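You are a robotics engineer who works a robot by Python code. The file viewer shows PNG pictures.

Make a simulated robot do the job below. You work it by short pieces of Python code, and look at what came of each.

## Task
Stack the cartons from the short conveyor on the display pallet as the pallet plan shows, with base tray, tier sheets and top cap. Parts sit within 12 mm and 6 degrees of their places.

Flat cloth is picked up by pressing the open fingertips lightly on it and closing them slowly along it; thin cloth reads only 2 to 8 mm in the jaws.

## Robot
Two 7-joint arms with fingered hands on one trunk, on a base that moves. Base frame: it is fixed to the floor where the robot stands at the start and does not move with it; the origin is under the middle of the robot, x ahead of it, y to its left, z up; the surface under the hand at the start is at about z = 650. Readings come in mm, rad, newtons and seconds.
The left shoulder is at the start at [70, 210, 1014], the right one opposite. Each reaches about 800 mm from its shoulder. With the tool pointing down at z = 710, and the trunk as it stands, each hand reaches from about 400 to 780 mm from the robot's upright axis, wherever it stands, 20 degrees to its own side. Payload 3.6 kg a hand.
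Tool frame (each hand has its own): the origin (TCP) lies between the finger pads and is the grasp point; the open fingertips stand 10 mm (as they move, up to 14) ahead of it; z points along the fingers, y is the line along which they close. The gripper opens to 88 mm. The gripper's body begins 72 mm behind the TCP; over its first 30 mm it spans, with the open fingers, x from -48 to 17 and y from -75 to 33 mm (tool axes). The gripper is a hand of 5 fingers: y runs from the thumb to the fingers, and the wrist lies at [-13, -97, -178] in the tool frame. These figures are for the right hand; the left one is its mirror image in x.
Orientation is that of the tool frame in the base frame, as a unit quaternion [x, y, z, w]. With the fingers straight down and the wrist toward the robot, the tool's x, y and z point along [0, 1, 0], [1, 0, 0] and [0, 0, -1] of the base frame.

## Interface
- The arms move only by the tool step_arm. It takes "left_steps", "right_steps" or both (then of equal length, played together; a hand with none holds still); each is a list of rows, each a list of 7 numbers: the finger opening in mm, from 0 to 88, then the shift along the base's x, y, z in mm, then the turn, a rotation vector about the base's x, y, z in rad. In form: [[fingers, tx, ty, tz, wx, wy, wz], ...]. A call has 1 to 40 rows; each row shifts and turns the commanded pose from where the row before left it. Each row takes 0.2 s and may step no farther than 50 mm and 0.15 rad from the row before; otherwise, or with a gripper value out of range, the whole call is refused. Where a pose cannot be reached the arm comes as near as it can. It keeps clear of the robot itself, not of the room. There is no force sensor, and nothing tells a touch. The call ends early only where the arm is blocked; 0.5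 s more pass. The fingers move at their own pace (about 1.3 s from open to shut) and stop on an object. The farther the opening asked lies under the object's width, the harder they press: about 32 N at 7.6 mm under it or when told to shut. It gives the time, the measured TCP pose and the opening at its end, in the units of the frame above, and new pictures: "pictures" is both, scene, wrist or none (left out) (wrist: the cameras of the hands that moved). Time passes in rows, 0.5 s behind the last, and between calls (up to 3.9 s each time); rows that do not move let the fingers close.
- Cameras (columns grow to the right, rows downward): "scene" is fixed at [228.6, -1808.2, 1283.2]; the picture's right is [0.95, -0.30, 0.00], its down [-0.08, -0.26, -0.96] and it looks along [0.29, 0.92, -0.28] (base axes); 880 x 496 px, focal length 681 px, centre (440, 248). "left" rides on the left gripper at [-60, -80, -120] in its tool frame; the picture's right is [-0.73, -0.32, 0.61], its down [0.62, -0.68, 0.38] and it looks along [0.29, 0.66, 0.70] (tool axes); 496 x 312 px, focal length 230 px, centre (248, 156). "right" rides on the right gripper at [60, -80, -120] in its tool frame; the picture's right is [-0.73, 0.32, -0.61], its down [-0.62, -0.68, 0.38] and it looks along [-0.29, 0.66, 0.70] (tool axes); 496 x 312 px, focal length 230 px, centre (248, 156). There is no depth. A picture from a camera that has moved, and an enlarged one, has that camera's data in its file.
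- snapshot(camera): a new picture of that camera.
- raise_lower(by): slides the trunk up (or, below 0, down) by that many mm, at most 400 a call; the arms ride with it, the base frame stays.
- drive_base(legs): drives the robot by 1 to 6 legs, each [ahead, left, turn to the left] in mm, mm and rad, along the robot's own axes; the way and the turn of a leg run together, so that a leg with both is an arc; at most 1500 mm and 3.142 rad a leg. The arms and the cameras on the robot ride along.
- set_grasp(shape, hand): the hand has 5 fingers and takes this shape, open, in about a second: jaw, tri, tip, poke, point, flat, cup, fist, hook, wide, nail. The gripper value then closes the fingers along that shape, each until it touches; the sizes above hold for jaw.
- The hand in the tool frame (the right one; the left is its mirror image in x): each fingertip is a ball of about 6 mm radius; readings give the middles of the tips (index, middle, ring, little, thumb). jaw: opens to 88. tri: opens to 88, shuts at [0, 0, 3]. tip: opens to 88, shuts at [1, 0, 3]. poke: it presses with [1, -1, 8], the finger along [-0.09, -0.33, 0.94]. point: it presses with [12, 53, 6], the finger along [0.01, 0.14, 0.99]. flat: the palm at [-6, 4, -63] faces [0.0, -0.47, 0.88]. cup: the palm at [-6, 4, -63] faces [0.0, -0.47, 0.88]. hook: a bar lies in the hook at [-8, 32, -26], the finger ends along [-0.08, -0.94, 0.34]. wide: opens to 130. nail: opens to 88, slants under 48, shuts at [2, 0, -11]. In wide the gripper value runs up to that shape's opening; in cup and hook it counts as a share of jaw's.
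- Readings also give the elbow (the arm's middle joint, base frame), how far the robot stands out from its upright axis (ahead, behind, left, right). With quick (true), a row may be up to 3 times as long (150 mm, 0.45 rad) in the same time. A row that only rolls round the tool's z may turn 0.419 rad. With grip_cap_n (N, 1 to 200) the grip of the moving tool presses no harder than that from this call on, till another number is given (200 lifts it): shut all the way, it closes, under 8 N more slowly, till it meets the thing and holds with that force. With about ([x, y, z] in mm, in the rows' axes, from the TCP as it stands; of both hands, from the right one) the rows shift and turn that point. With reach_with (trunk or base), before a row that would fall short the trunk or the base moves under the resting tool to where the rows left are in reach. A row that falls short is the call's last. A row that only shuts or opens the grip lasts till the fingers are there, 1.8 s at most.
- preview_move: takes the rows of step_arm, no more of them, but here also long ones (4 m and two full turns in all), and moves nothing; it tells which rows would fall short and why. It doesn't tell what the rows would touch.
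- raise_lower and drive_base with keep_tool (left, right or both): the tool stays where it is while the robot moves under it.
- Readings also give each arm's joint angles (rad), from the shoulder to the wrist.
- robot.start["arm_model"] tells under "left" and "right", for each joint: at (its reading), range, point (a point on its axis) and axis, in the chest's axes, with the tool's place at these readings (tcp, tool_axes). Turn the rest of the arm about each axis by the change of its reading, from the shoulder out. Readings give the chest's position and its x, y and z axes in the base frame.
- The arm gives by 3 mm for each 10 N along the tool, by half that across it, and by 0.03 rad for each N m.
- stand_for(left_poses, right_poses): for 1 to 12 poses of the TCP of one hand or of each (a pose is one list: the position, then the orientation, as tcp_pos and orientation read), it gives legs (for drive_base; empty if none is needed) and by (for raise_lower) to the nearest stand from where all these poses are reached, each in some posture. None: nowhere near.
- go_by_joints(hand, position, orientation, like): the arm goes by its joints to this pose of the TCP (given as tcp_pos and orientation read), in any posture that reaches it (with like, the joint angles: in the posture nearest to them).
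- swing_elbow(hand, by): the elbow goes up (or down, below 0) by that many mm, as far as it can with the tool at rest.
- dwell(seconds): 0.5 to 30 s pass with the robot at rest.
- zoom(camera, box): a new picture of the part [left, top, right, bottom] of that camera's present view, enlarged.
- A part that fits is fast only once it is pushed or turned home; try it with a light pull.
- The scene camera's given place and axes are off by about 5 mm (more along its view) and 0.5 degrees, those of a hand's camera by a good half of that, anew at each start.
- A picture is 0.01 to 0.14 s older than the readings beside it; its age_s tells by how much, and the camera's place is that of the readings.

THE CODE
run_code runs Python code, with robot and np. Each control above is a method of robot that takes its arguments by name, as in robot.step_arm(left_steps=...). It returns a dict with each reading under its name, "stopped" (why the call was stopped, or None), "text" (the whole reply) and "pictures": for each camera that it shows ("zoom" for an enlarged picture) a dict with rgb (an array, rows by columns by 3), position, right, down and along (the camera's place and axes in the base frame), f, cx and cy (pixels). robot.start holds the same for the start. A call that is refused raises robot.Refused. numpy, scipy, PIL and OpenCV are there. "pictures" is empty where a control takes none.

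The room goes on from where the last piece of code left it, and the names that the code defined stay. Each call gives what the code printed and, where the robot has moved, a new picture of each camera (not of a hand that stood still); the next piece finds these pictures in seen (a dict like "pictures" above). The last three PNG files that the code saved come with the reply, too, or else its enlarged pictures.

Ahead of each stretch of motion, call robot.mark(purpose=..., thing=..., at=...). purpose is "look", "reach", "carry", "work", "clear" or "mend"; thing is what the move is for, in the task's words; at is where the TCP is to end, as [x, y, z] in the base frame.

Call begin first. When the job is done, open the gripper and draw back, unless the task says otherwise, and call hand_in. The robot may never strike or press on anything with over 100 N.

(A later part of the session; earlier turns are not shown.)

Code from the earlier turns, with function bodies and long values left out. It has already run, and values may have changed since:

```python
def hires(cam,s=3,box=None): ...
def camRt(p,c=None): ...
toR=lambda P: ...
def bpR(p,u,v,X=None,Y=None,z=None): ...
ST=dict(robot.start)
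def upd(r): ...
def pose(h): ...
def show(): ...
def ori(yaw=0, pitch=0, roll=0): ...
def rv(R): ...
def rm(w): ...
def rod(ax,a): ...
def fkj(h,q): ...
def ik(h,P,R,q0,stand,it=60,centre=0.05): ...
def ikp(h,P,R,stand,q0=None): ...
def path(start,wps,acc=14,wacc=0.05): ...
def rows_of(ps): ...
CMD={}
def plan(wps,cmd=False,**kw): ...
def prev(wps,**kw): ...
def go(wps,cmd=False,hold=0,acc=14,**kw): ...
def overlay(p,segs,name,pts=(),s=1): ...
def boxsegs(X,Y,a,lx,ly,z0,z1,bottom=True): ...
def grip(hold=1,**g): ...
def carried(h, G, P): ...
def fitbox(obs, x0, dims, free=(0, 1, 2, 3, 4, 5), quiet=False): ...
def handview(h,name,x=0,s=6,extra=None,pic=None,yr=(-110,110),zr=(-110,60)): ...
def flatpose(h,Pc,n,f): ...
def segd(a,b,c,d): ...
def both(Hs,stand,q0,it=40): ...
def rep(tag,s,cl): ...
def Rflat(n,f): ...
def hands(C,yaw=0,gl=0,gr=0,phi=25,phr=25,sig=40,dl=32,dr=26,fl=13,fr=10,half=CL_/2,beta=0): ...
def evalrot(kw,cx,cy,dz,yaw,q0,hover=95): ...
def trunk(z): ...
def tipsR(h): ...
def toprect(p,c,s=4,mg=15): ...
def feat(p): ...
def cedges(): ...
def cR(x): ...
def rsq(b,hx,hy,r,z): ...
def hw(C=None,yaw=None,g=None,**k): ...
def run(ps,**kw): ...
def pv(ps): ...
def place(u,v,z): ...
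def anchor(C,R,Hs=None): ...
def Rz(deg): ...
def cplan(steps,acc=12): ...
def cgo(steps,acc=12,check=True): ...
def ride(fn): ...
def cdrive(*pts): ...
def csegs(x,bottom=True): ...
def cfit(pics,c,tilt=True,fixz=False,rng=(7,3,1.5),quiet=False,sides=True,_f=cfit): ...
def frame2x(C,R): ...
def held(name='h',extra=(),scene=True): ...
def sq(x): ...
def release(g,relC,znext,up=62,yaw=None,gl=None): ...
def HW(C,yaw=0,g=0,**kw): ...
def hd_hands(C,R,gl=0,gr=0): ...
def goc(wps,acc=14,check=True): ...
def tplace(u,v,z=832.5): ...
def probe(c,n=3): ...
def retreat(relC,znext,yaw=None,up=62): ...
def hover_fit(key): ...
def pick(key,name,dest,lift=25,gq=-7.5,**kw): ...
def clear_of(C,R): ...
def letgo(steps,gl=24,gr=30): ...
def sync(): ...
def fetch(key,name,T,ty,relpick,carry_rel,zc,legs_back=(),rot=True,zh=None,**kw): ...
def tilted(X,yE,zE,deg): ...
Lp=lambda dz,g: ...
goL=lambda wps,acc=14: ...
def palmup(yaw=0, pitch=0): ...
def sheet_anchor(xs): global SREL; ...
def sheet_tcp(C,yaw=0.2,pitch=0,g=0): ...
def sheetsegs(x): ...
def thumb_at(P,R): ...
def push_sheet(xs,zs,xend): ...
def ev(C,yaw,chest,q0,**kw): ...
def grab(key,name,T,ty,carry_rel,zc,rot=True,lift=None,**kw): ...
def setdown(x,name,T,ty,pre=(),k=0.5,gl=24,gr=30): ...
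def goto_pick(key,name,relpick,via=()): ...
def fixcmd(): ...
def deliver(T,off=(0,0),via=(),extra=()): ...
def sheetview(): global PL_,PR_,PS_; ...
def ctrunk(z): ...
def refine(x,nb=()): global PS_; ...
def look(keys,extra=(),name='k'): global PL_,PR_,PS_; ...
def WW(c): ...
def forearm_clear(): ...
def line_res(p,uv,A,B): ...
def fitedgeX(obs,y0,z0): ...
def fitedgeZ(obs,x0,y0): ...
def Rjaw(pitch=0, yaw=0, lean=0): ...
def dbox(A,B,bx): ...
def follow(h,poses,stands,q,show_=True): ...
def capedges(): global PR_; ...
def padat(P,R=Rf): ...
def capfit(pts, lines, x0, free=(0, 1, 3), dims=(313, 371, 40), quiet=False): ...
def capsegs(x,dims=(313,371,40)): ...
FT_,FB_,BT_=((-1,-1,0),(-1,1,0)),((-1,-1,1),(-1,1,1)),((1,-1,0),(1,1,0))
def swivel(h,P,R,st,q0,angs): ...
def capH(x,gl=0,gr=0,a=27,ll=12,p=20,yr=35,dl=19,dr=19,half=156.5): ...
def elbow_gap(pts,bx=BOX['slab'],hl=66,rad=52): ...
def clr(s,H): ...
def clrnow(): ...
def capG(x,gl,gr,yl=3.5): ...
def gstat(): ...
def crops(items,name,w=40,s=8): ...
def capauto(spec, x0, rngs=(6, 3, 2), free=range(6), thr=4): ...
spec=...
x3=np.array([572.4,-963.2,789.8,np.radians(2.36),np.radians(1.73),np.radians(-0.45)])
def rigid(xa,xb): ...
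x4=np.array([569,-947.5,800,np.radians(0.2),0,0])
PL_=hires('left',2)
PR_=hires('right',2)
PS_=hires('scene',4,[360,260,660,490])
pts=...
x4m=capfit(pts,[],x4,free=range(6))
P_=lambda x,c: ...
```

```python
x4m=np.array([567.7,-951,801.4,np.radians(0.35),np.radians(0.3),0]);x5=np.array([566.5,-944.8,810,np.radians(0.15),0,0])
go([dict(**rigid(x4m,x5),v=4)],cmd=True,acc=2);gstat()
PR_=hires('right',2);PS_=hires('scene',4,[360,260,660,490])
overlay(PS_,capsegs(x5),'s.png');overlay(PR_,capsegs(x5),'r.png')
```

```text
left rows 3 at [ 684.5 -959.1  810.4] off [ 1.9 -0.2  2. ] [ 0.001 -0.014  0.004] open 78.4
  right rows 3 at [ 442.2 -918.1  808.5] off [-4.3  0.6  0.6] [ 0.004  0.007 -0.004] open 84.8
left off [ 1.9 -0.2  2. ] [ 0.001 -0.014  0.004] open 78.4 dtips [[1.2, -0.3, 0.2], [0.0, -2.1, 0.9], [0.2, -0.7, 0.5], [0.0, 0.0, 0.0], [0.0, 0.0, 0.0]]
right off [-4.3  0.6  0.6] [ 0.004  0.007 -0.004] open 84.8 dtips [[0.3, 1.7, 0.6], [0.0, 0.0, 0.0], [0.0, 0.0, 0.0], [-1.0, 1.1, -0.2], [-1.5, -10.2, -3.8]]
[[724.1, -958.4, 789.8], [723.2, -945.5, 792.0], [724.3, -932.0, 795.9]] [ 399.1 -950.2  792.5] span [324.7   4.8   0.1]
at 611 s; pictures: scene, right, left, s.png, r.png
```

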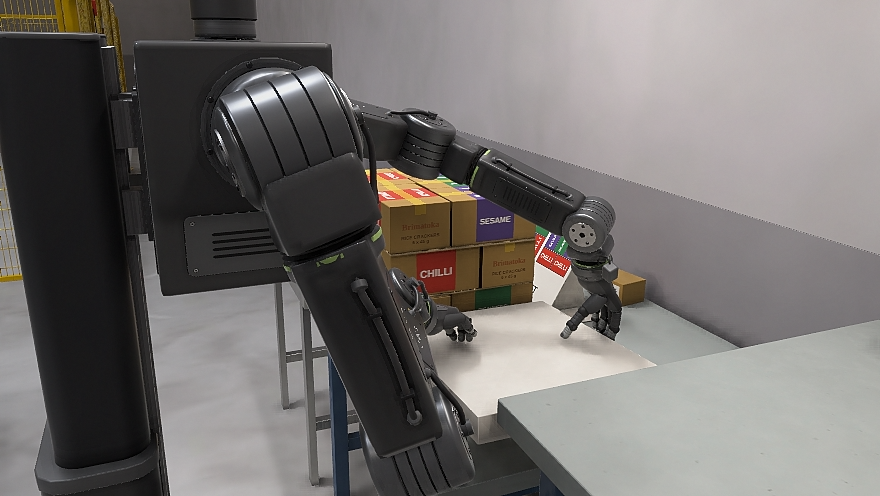

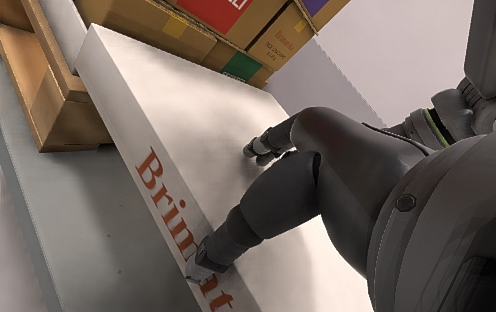

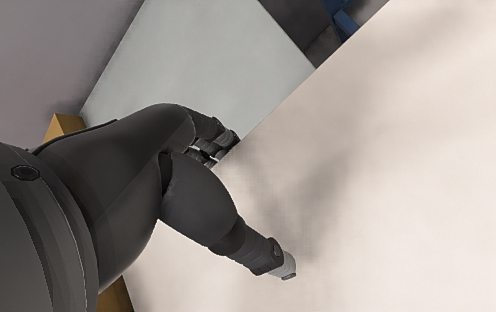

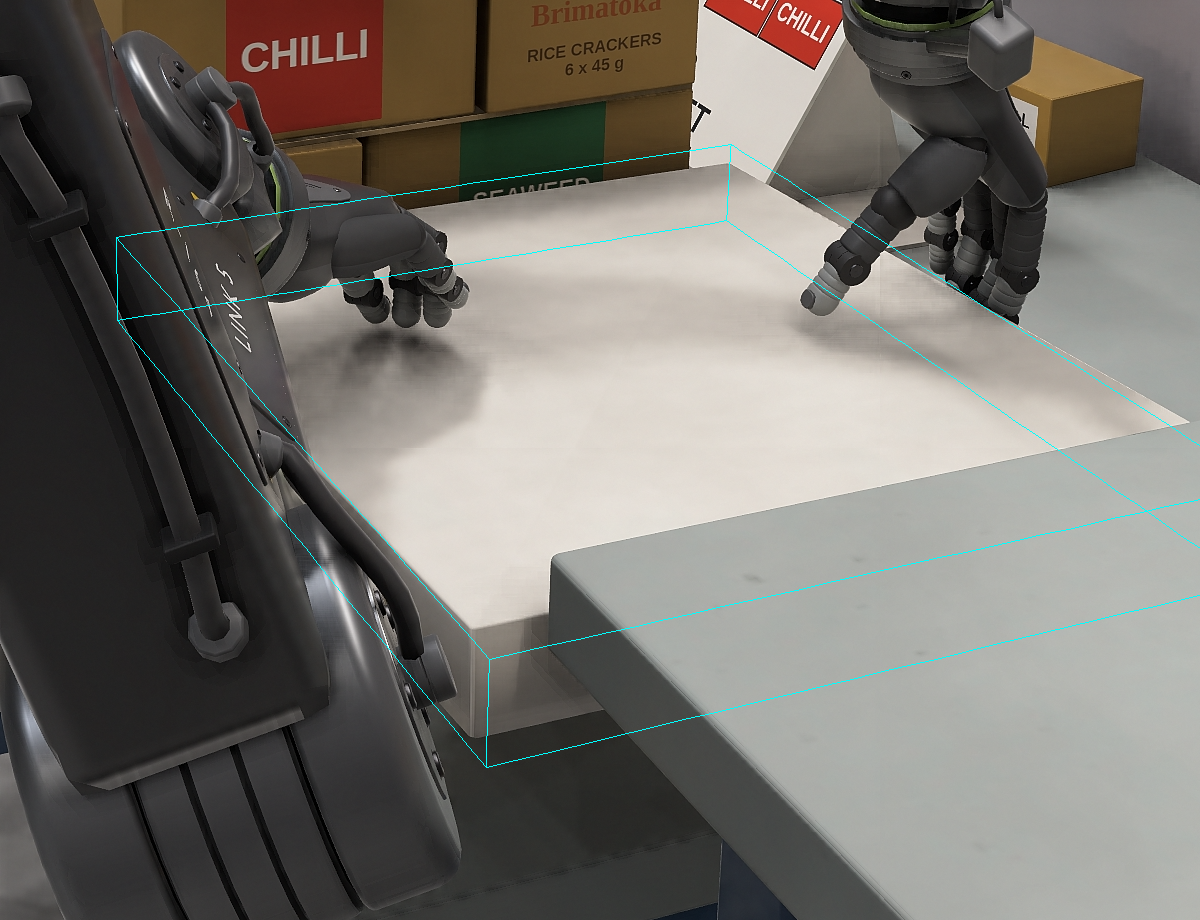

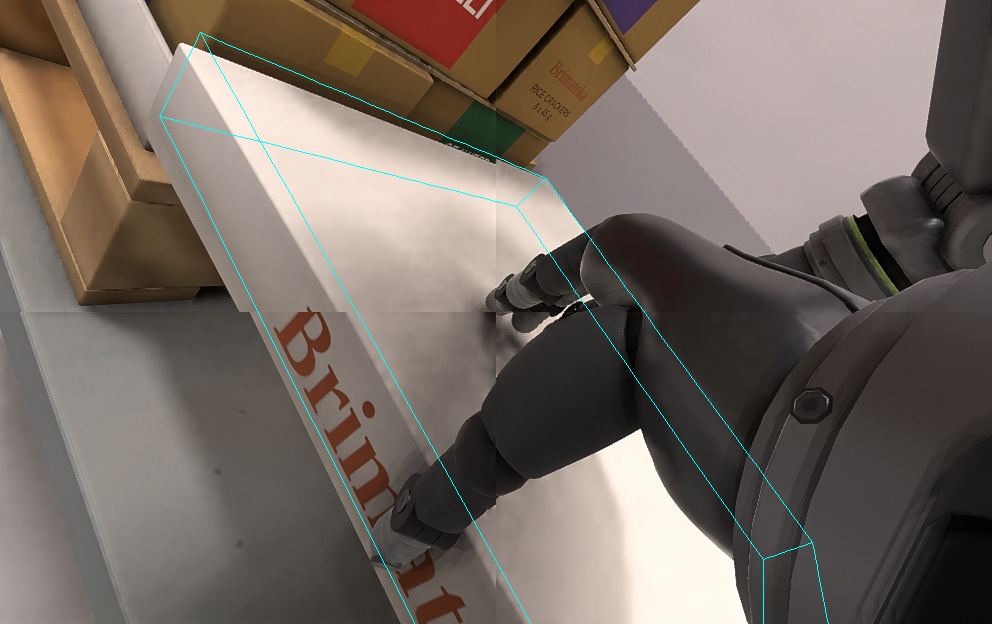

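```python
r=robot.snapshot(camera='right');print([k for k in r.keys()]);print(r['text'][:1500])
PL_=hires('left',2);PR_=hires('right',2);PS_=hires('scene',4,[360,260,660,490])
crops([(PS_,(730,163)),(PS_,(472,628)),(PS_,(472,736)),(PR_,(181,43)),(PR_,(144,126)),(PR_,(544,183))],'c.png')
overlay(PR_,[],'r.png')
```

```text
['stopped', 'text', 'taken', 'pictures']
taken
at 611 s; pictures: c.png, r.png
```

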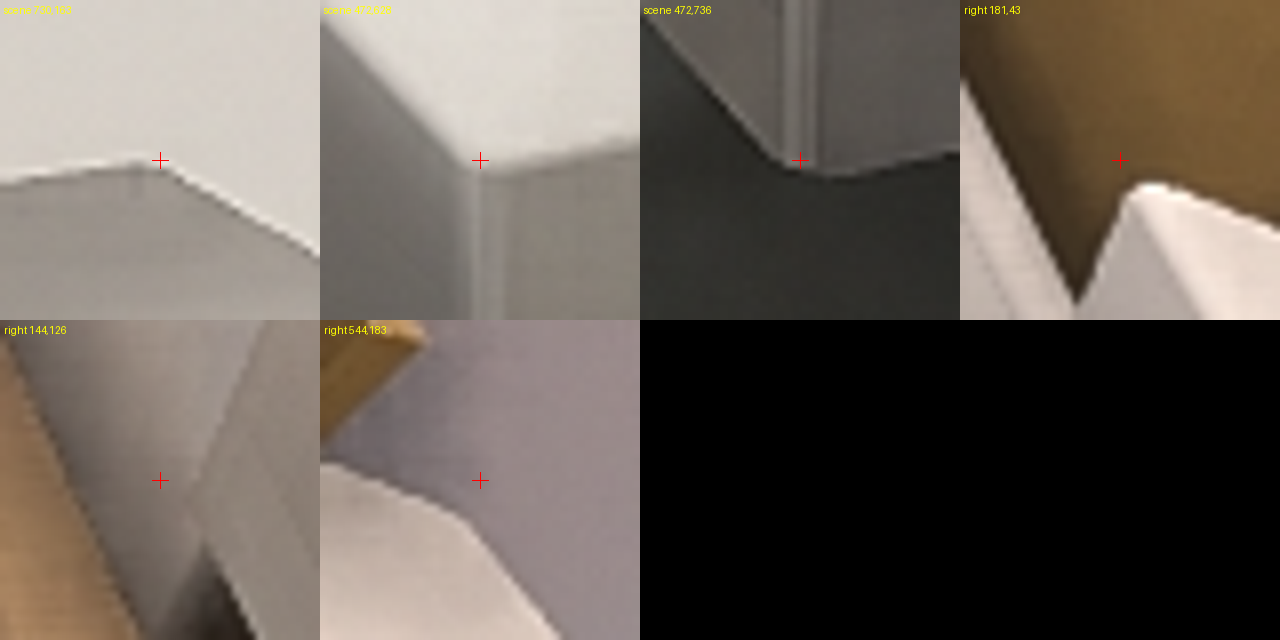

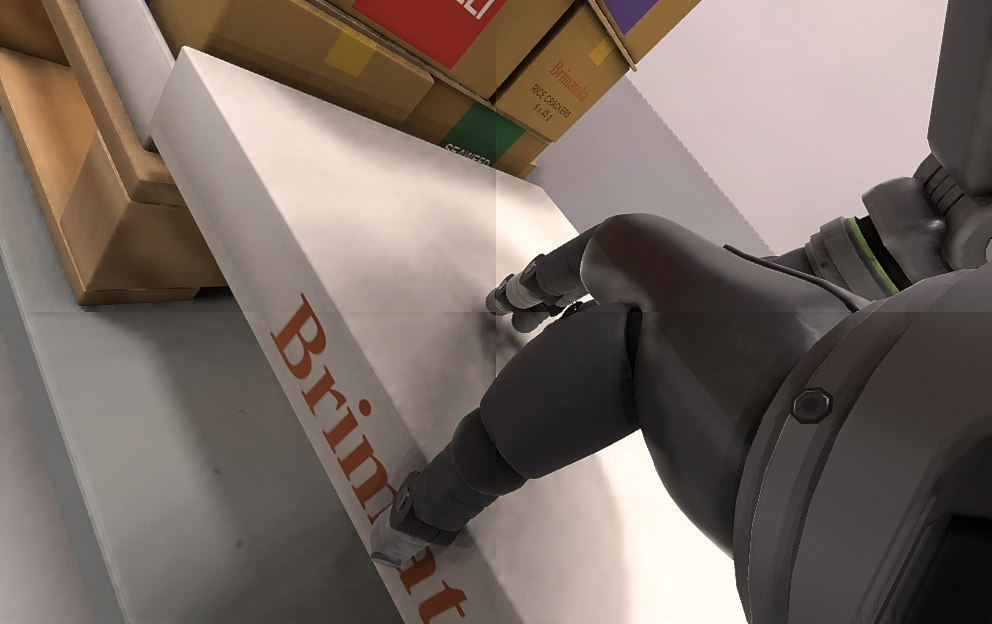

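```python
pts=[(PS_,(1,1,0),(729,163.3)),(PS_,(-1,-1,0),(472,630.3)),(PS_,(-1,-1,1),(472.5,739)),(PR_,(-1,1,0),(182.7,45)),(PR_,(-1,1,1),(147,128.5)),(PR_,(1,1,0),(541.7,187.3))]
x5m=capfit(pts,[(PS_,*BT_,(1187,422))],x5,free=range(6))
for c in[(-1,1,0),(1,1,0),(-1,1,1),(1,1,1),(-1,-1,0),(1,-1,0),(-1,-1,1)]: print(c,P_(x5m,c).round(1))
x_=x5m.copy();x_[0]=561.3;x5n=capfit(pts,[(PS_,*BT_,(1187,422))],x_,free=range(1,6))
for c in[(-1,1,0),(1,1,0),(-1,1,1),(1,1,1),(-1,-1,0),(1,-1,0),(-1,-1,1)]: print(c,P_(x5n,c).round(1))
print(ST['text'])
```

```text
cap [ 562.7 -943.2  811.5] [-0.29 -2.77  0.3 ] res [-1.4 -1.1  0.  -1.  -0.5  0.2  0.9  0.1  0.2  1.2 -0.   0.  -1.2]
(-1, 1, 0) [ 407.1 -757.1  803.3]
(1, 1, 0) [ 720.1 -758.7  801.8]
(-1, 1, 1) [ 406.9 -759.   763.4]
(1, 1, 1) [ 719.9 -760.6  761.8]
(-1, -1, 0) [  405.3 -1127.6   821.2]
(1, -1, 0) [  718.3 -1129.3   819.7]
(-1, -1, 1) [  405.1 -1129.6   781.3]
cap [ 561.3 -945.2  812.7] [-0.23 -2.79  0.41] res [-1.8 -1.  -0.  -1.1 -0.7  0.2  0.5 -0.3 -0.6  1.3  1.   0.7 -1.1]
(-1, 1, 0) [ 405.5 -759.3  804.8]
(1, 1, 0) [ 718.5 -760.6  802.6]
(-1, 1, 1) [ 405.2 -761.2  764.8]
(1, 1, 1) [ 718.2 -762.6  762.6]
(-1, -1, 0) [  404.1 -1129.9   822.8]
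(1, -1, 0) [  717.1 -1131.2   820.6]
(-1, -1, 1) [  403.8 -1131.8   782.9]
time: 610.3
left_tcp_pos: [767.0, -894.5, 810.4]
left_orientation: [0.631, 0.749, -0.107, -0.172]
left_opening: 78.4
left_shape: jaw
left_fingertips: [[-4.1, 44.3, 3.7], [9.0, 44.0, 3.2], [22.8, 44.8, 0.4], [35.4, 44.3, -14.4], [-0.9, -46.7, 1.8]]
left_joint angles: [1.333, 0.243, -1.824, 0.986, 1.237, -1.119, 0.935]
left_elbow: [516.8, -764.4, 1123.1]
right_tcp_pos: [522.1, -875.2, 808.5]
right_orientation: [0.42, 0.893, 0.14, 0.075]
right_opening: 84.8
right_shape: jaw
right_fingertips: [[5.0, 44.2, 4.3], [-8.4, 46.2, 3.6], [-23.5, 47.7, -0.7], [-36.2, 44.9, -13.8], [-1.8, -56.0, -1.6]]
right_joint angles: [0.307, 0.154, -1.3, 1.862, -0.361, -1.105, 0.859]
right_elbow: [373.4, -1266.2, 913.9]
left joints allow a turn about the tool's z of: [1.047, -0.698]
right joints allow a turn about the tool's z of: [0.698, -1.396]
trunk travel left (down, up): [-739.0, 201.0]
robot x, y, heading: [178.6, -1054.7, 0.099]
stands out: [671.0, 267.0, 331.0, 291.0]
chest position: [183.1, -1051.5, 1202.7]
chest axes: [[0.9954, 0.0953, -0.0028], [-0.0953, 0.9955, -0.0005], [0.0028, 0.0007, 1.0]]
at 611 s; pictures: none, as the robot has not moved
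```

```python
Z=hires('right',6,[30,0,140,104]);overlay(Z,[],'z.png')
Z2=hires('scene',6,[500,285,580,330]);overlay(Z2,[],'z2.png',s=2)
print(toR(camRt(Z)[1]).round(1))
```

```text
[ 312.  -934.4  901.6]
at 611 s; pictures: z.png, z2.png
```

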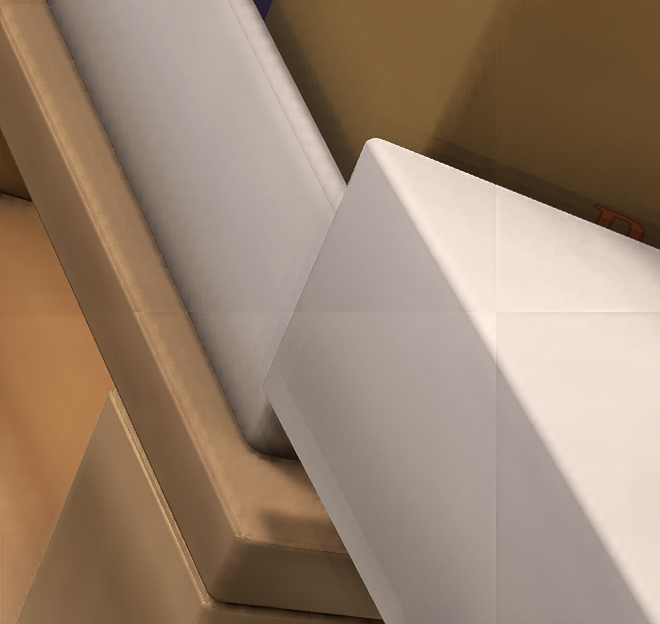

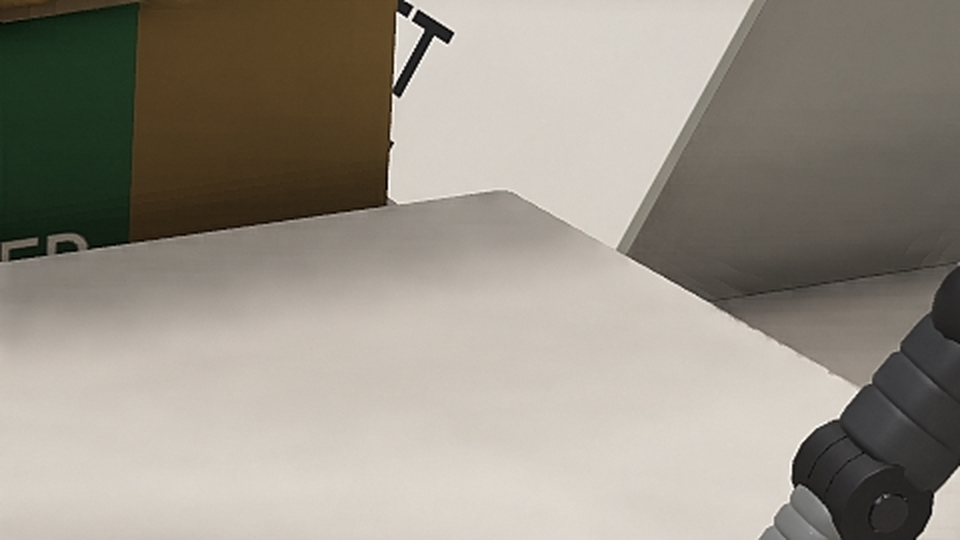

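```python
print('tray',bpR(Z,250,451,z=744).round(1),bpR(Z,298,461,z=744).round(1),bpR(Z,60,0,z=744).round(1),'pallet',bpR(Z,242,539,z=744).round(1),bpR(Z,345,553,z=744).round(1))
Xf=bpR(Z,250,451,z=744)[0]
print('tray top edge',bpR(Z,335,207,X=Xf).round(1),bpR(Z,232,0,X=Xf).round(1))
for X in(404,406,408): print(X,'cap corner top',bpR(Z,371,135,X=X).round(1),'bottom',bpR(Z,262,386,X=X).round(1))
```

```text
tray [ 414.4 -748.3  744. ] [ 420.6 -748.4  744. ] [ 417.8 -646.2  744. ] pallet [ 407.9 -766.9  744. ] [ 421.  -766.6  744. ]
tray top edge [ 414.4 -742.2  783.2] [ 414.4 -701.1  783.9]
404 cap corner top [ 404.  -762.3  806.1] bottom [ 404.  -763.7  768.1]
406 cap corner top [ 406.  -758.5  804. ] bottom [ 406.  -760.   765.2]
408 cap corner top [ 408.  -754.8  802. ] bottom [ 408.  -756.3  762.3]
at 611 s; pictures: none, as the robot has not moved
```

```python
print('tray far corner',bpR(PS_,561+160,504-240,z=744).round(1),'pallet far corner',bpR(PS_,578+160,513-240,z=744).round(1))
print('tray top far',bpR(PS_,564+160,431-240,z=784).round(1),'top near-ish',bpR(PS_,60+160,507-240,z=784).round(1))
Z=hires('right',6,[160,190,290,300]);overlay(Z,[],'z.png')
Z2=hires('scene',6,[550,290,640,360]);overlay(Z2,[],'z2.png',s=2)
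Z3=hires('left',6,[170,110,270,190]);overlay(Z3,[],'z3.png',s=2)
```

```text
tray far corner [ 725.1 -751.3  744. ] pallet far corner [ 727.2 -763.9  744. ]
tray top far [ 722.9 -753.9  784. ] top near-ish [ 461.5 -750.3  784. ]
at 611 s; pictures: z.png, z2.png, z3.png
```

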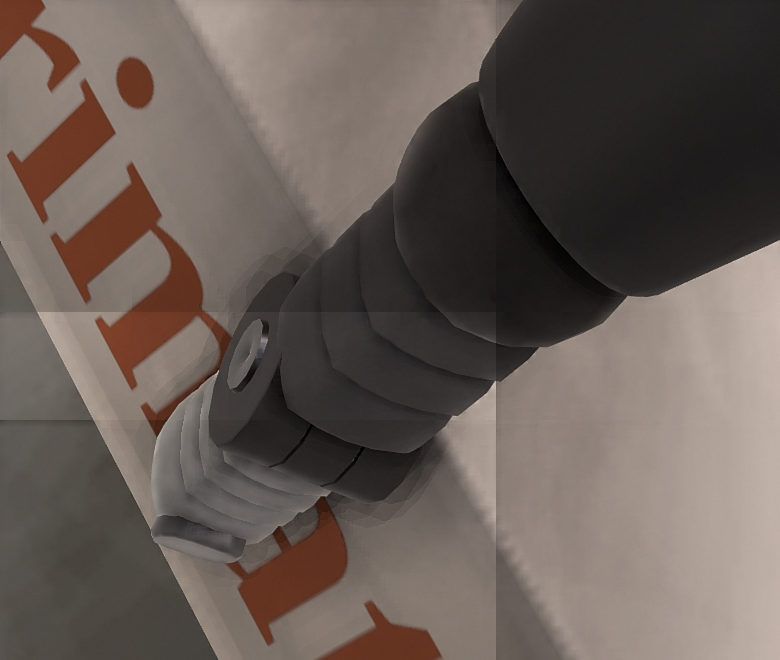

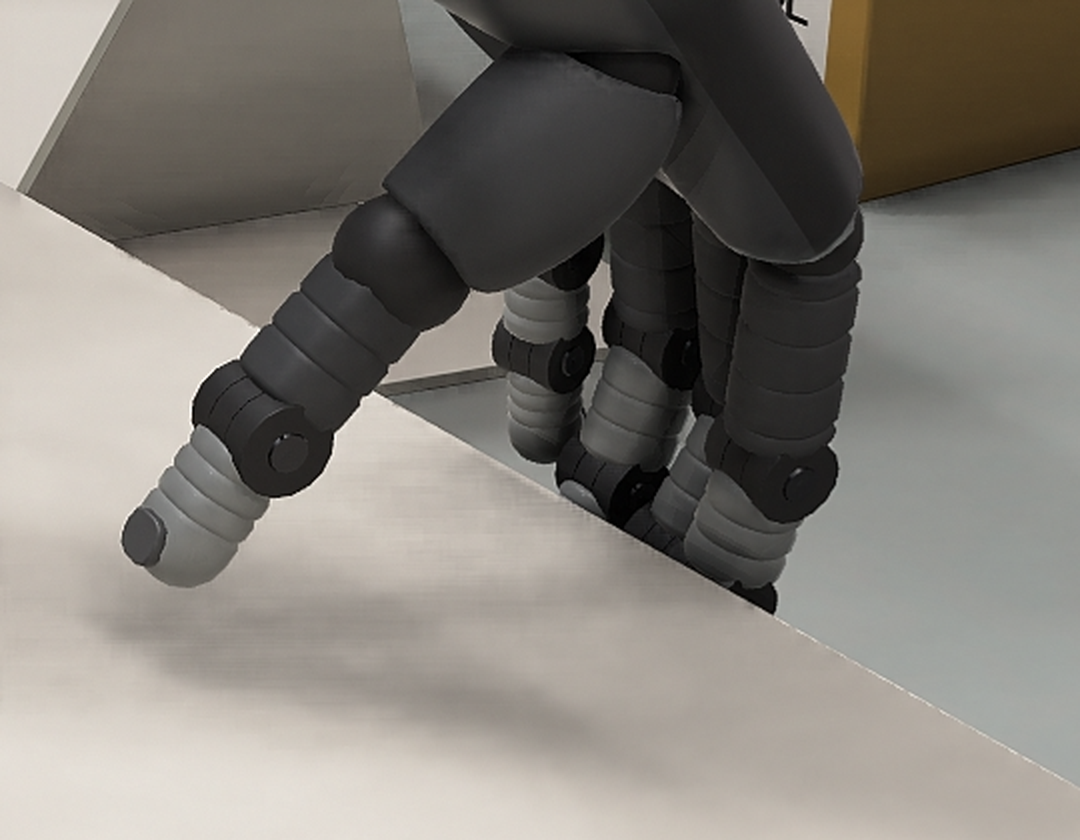

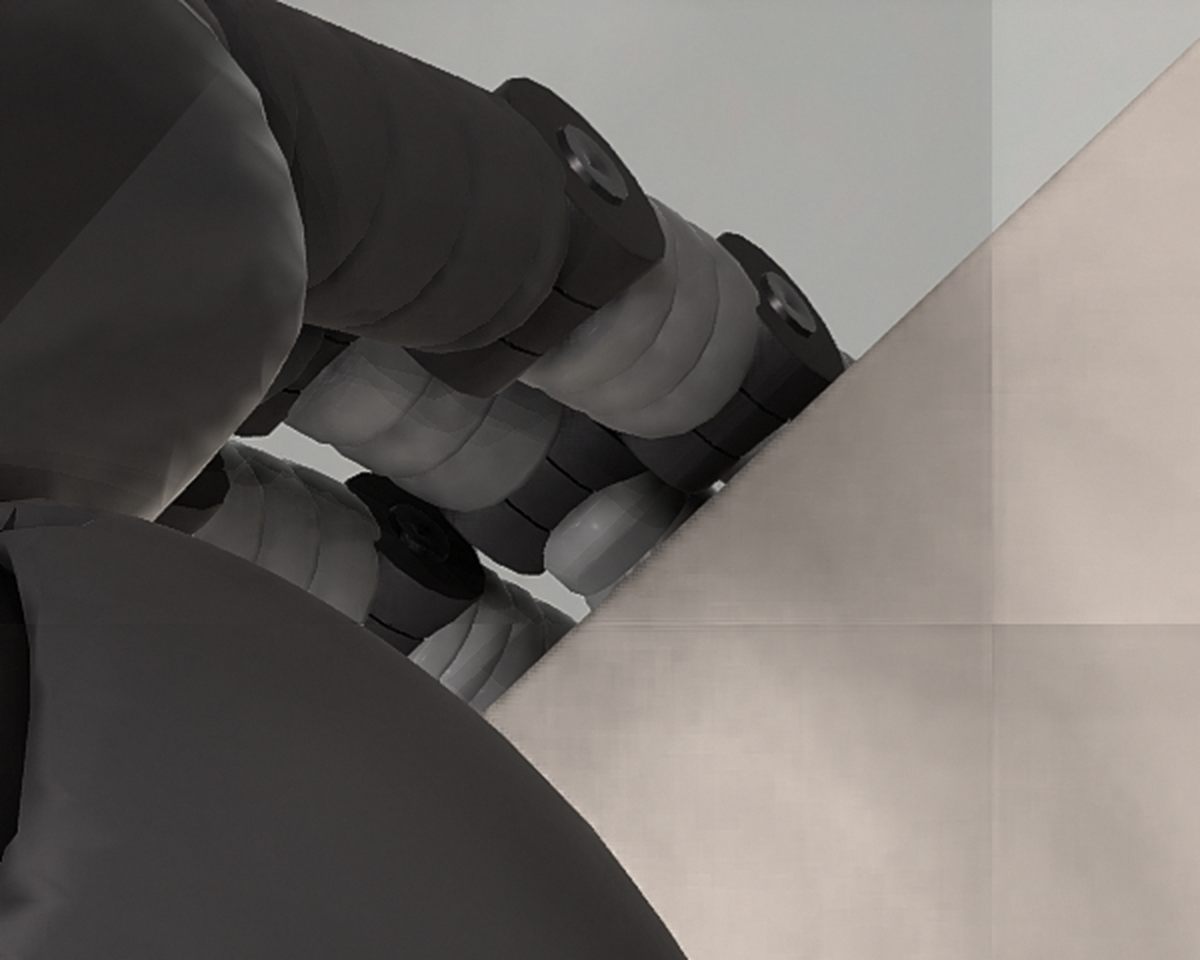

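```python
x5m=(x5m+x5n)/2
z0=np.mean([pose(h)[0][2] for h in CMD]);ctrunk(ST['chest position'][2]+198);dz=np.mean([pose(h)[0][2] for h in CMD])-z0;print(dz)
x6=x5m.copy();x6[2]+=dz;gstat();show()
robot.snapshot(camera='scene')
PS_=hires('scene',4,[340,120,700,340]);overlay(PS_,capsegs(x6),'s.png')
PL_=hires('left',2);overlay(PL_,capsegs(x6),'l.png');PR_=hires('right',2);overlay(PR_,capsegs(x6),'r.png')
```

```text
chest 1400.5 None
197.85000000000014
left off [2.  0.5 2.4] [ 0.002 -0.006  0.002] open 78.2 dtips [[0.8, 1.5, -0.4], [0.2, 0.0, 1.2], [0.5, 2.4, 0.9], [0.0, 0.0, 0.0], [0.0, 0.0, 0.0]]
right off [-1.5  1.7  0.2] [ 0.003  0.005 -0.002] open 79.8 dtips [[0.3, 1.7, 0.6], [0.0, 0.0, 0.0], [0.0, 0.0, 0.0], [-1.0, 1.1, -0.2], [5.4, -6.9, -3.8]]
[[725.9, -958.0, 987.5], [725.0, -944.4, 988.8], [726.9, -930.7, 992.4]] [ 400.7 -941.6  990.9] span [325.2  -2.8  -1.3]
t 614.1 base [   84.1 -1066.4] 0.01 chest z 1400.5 stopped None
  left [ 684.5 -958.4 1008.6] y [ 0.918  0.099 -0.384] z [-0.393  0.093 -0.915] open 78.2 elb [ 448. -803. 1322.] q [ 1.33  0.24 -1.83  0.99  1.24 -1.12  0.94]
  right [ 445.1 -917.  1006. ] y [0.779 0.543 0.314] z [ 0.269  0.163 -0.949] open 79.8 elb [  262. -1293.  1112.] q [ 0.32  0.15 -1.3   1.86 -0.36 -1.1   0.86]
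at 614 s; pictures: scene, right, left, s.png, l.png, r.png
```

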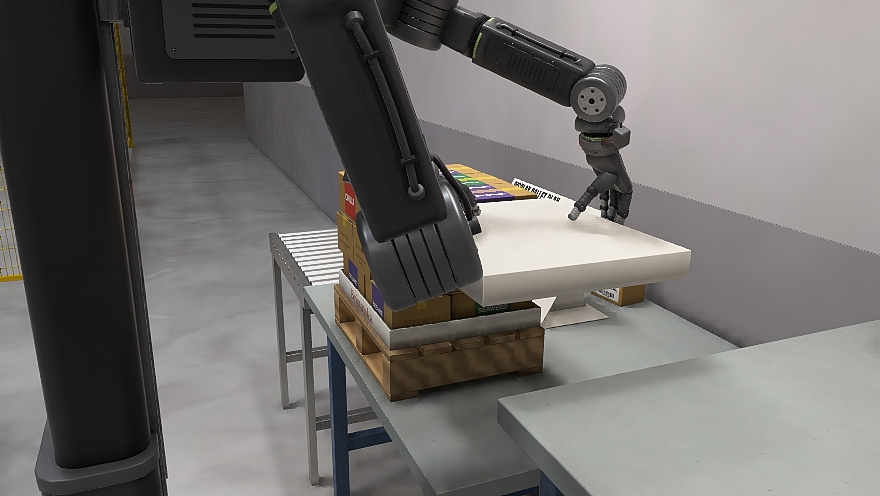

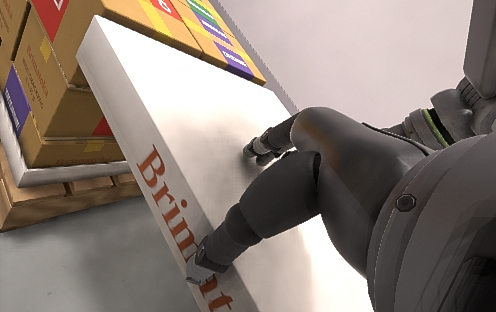

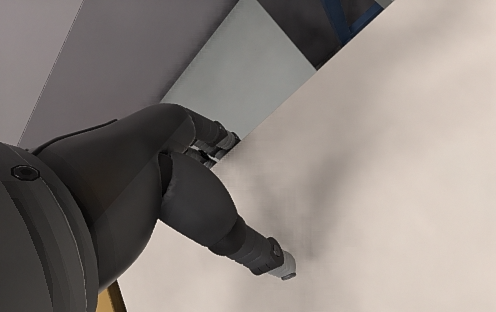

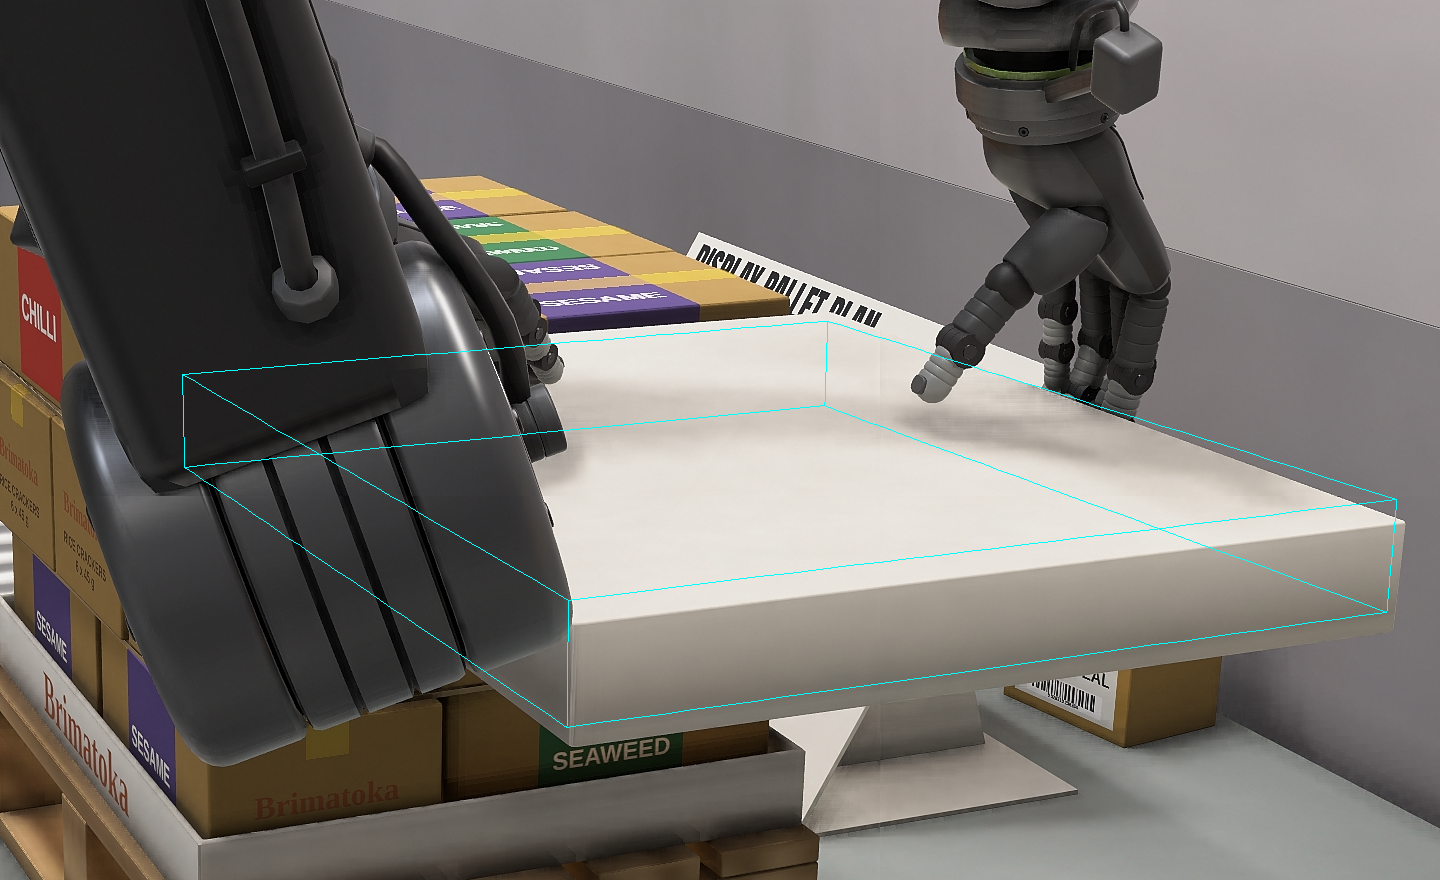

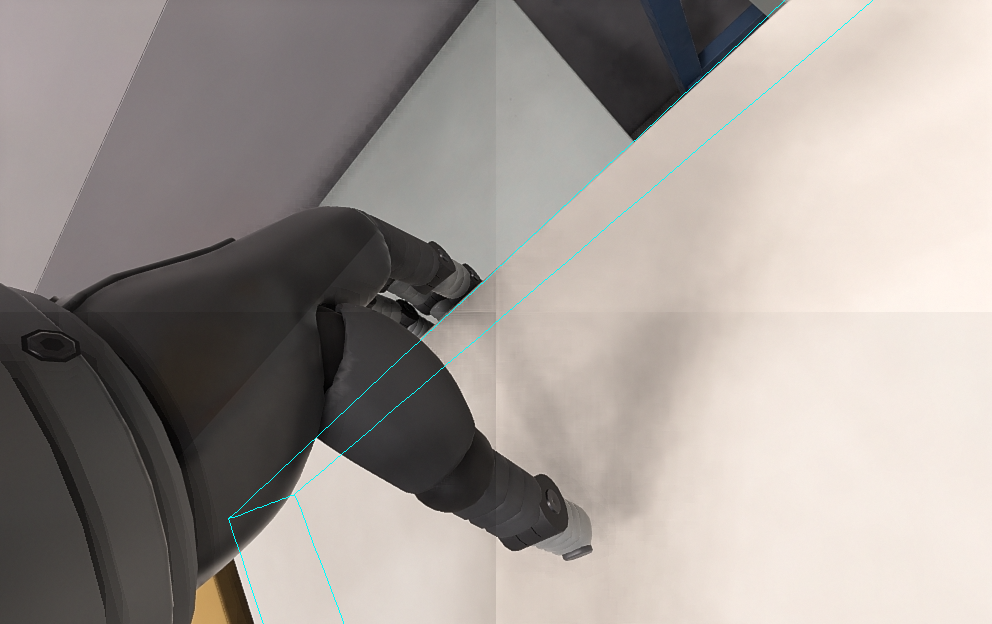

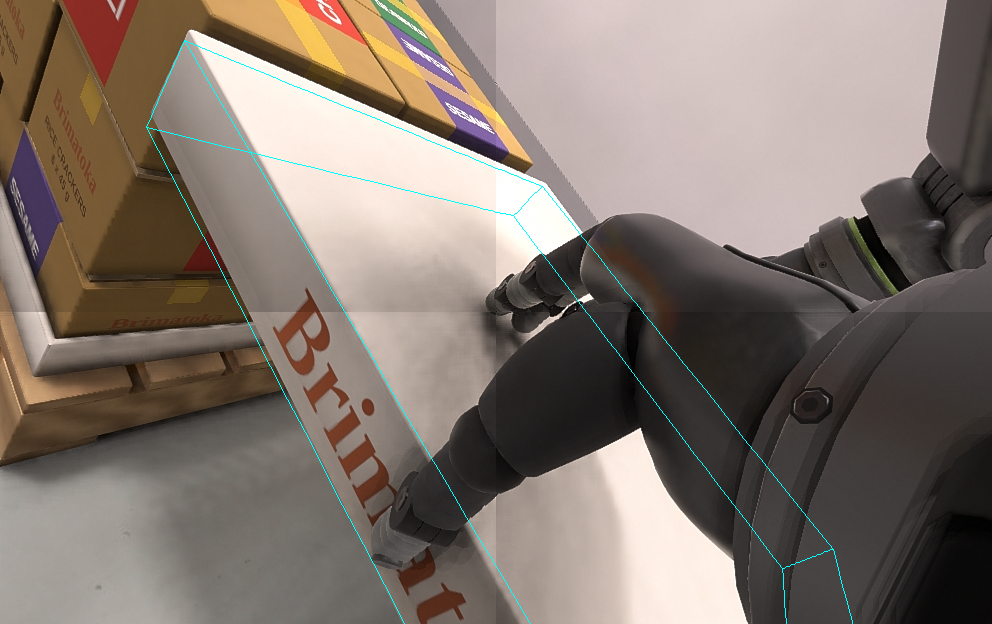

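```python
crops([(PS_,(573,624)),(PS_,(571,745)),(PS_,(1406,521)),(PS_,(1393,632)),(PR_,(190,29)),(PR_,(152,120)),(PR_,(545,179)),(PS_,(826,315))],'c.png')
```

```text
at 614 s; pictures: c.png
```

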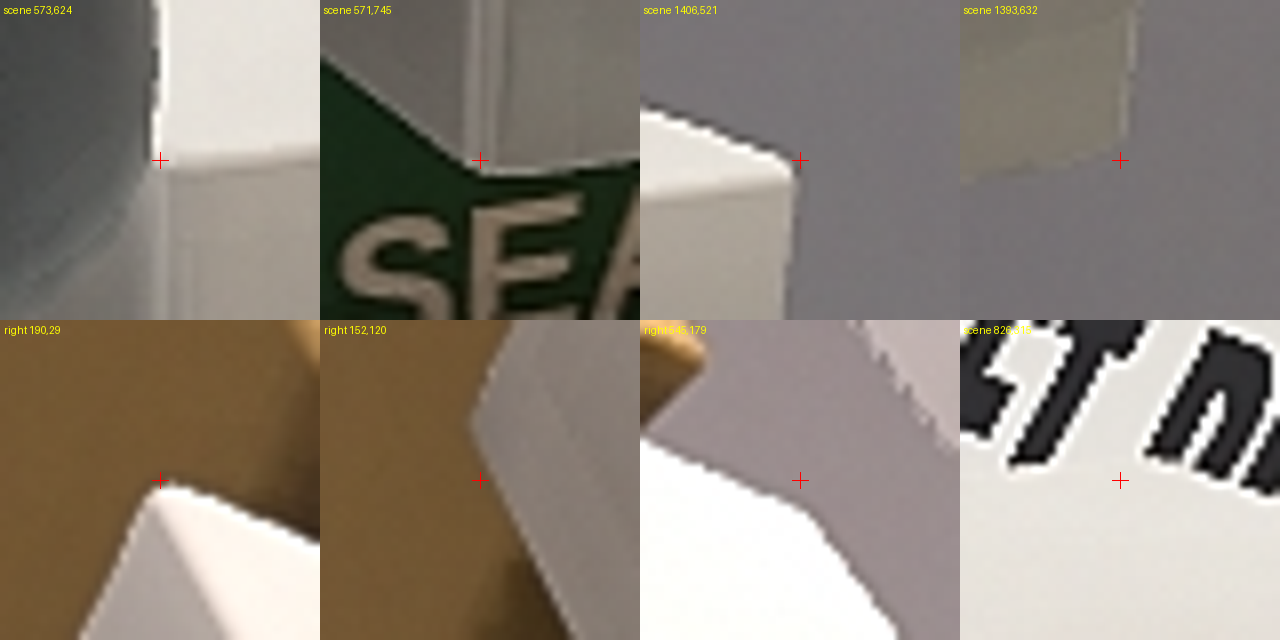

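```python
pts=[(PS_,(-1,-1,0),(573,624.5)),(PS_,(-1,-1,1),(570.5,747)),(PS_,(1,-1,0),(1405.7,521.5)),(PS_,(1,-1,1),(1394,630.5)),(PS_,(1,1,0),(824,311)),(PR_,(-1,1,0),(189.5,28.3)),(PR_,(-1,1,1),(150.2,113.2)),(PR_,(1,1,0),(545.7,182.3))]
x6m=capfit(pts,[],x6,free=range(6))
def sq(H,x,d):
    u=cR(x)[:,0];return {h:(H[h][0]+u*(d if h=='right' else -d),H[h][1],H[h][2]) for h in H}
x7=np.array([x6m[0],x6m[1]-2,1073,np.radians(0.2),0,0])
wl=[dict(**sq(rigid(x6m,x7),x7,1.0),v=12)]
ps=plan(wl,True,acc=3);print(len(ps),pv(ps))
st=(84.1,-1066.4,0.01,1400.5)
follow('right',[p['right'][:2] for p in ps[2::3]],[st]*len(ps),np.array(ST['right_joint angles']))
follow('left',[p['left'][:2] for p in ps[2::3]],[st]*len(ps),np.array(ST['left_joint angles']));
```

```text
cap [ 561.5 -946.7 1010.2] [ 0.25 -0.76  0.65] res [ 1.5 -0.9  1.   0.1 -2.  -0.3 -2.6  0.5  0.9 -0.6  0.5 -0.3 -0.7  1.4  1.2  0.6]
9 True
[ 447. -919. 1016.] st [   84.1  -1066.4      0.01  1400.5 ] e0/0.00 m0.31 [ 0.3  0.1 -1.3  1.9 -0.3 -1.1  0.8] elb [  253. -1290.  1109.] {'stack': [574, 312, 171], 'slab': [312, 311, 275], 'elbowgap': 251}
[ 447. -920. 1048.] st [   84.1  -1066.4      0.01  1400.5 ] e0/0.00 m0.25 [ 0.3  0.1 -1.2  2.  -0.3 -1.2  0.7] elb [  244. -1282.  1106.] {'stack': [568, 328, 176], 'slab': [314, 314, 294], 'elbowgap': 250}
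[ 448. -921. 1068.] st [   84.1  -1066.4      0.01  1400.5 ] e0/0.00 m0.22 [ 0.2  0.1 -1.1  2.  -0.3 -1.2  0.6] elb [  229. -1269.  1102.] {'stack': [561, 340, 182], 'slab': [320, 320, 307], 'elbowgap': 250}
[ 682. -959. 1017.] st [   84.1  -1066.4      0.01  1400.5 ] e0/0.00 m0.32 [ 1.4  0.2 -1.9  1.   1.3 -1.1  0.9] elb [ 447. -812. 1333.] {'stack': [330, 301, 211], 'elbowgap': 253}
[ 682. -960. 1050.] st [   84.1  -1066.4      0.01  1400.5 ] e0/0.00 m0.31 [ 1.5  0.2 -2.   1.   1.4 -1.1  1. ] elb [ 451. -806. 1364.] {'stack': [359, 327, 216], 'elbowgap': 282}
[ 682. -961. 1070.] st [   84.1  -1066.4      0.01  1400.5 ] e0/0.00 m0.33 [ 1.6  0.2 -2.1  1.1  1.5 -1.1  1. ] elb [ 453. -806. 1387.] {'stack': [382, 345, 221], 'elbowgap': 304}
at 614 s; pictures: scene
```

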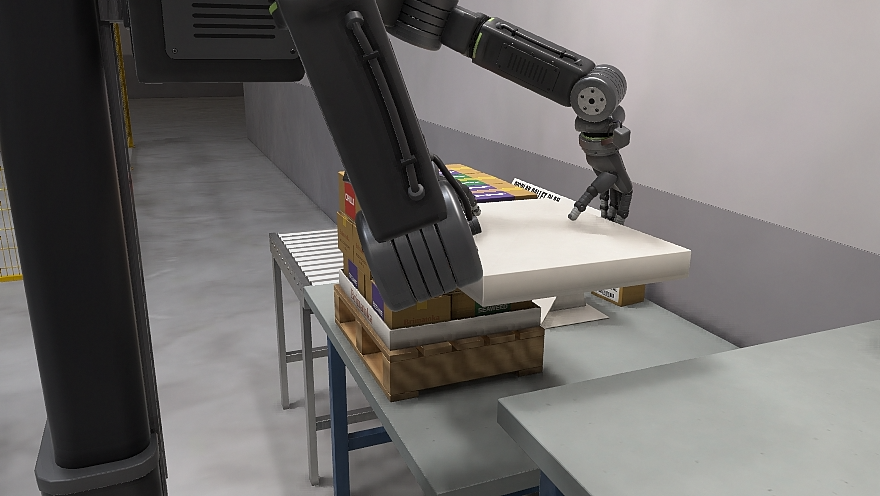

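```python
go(wl,cmd=True,acc=3);gstat()
robot.snapshot(camera='scene')
PS_=hires('scene',4,[340,100,720,320]);overlay(PS_,capsegs(x7),'s.png')
PR_=hires('right',2);overlay(PR_,capsegs(x7),'r.png')
```

```text
left rows 8 at [ 685.1 -961.2 1072.6] off [ 3.5 -0.2  2.4] [-0.001 -0.008  0.002] open 80.3
  right rows 8 at [ 446.6 -919.2 1070.2] off [-1.1  1.3  2.6] [0.001 0.007 0.001] open 78.7
left off [ 3.5 -0.2  2.4] [-0.001 -0.008  0.002] open 80.3 dtips [[0.8, 1.5, -0.4], [0.6, 1.0, 2.0], [0.5, 2.4, 0.9], [0.0, 0.0, 0.0], [0.0, 0.0, 0.0]]
right off [-1.1  1.3  2.6] [0.001 0.007 0.001] open 78.7 dtips [[0.3, 1.7, 0.6], [0.0, 0.0, 0.0], [0.0, 0.0, 0.0], [-1.0, 1.1, -0.2], [9.4, -4.1, -1.3]]
[[726.7, -960.7, 1052.0], [726.4, -946.5, 1052.5], [727.7, -933.4, 1057.2]] [ 403.  -938.6 1052.9] span [324.   -8.3   1. ]
at 617 s; pictures: scene, right, left, s.png, r.png
```

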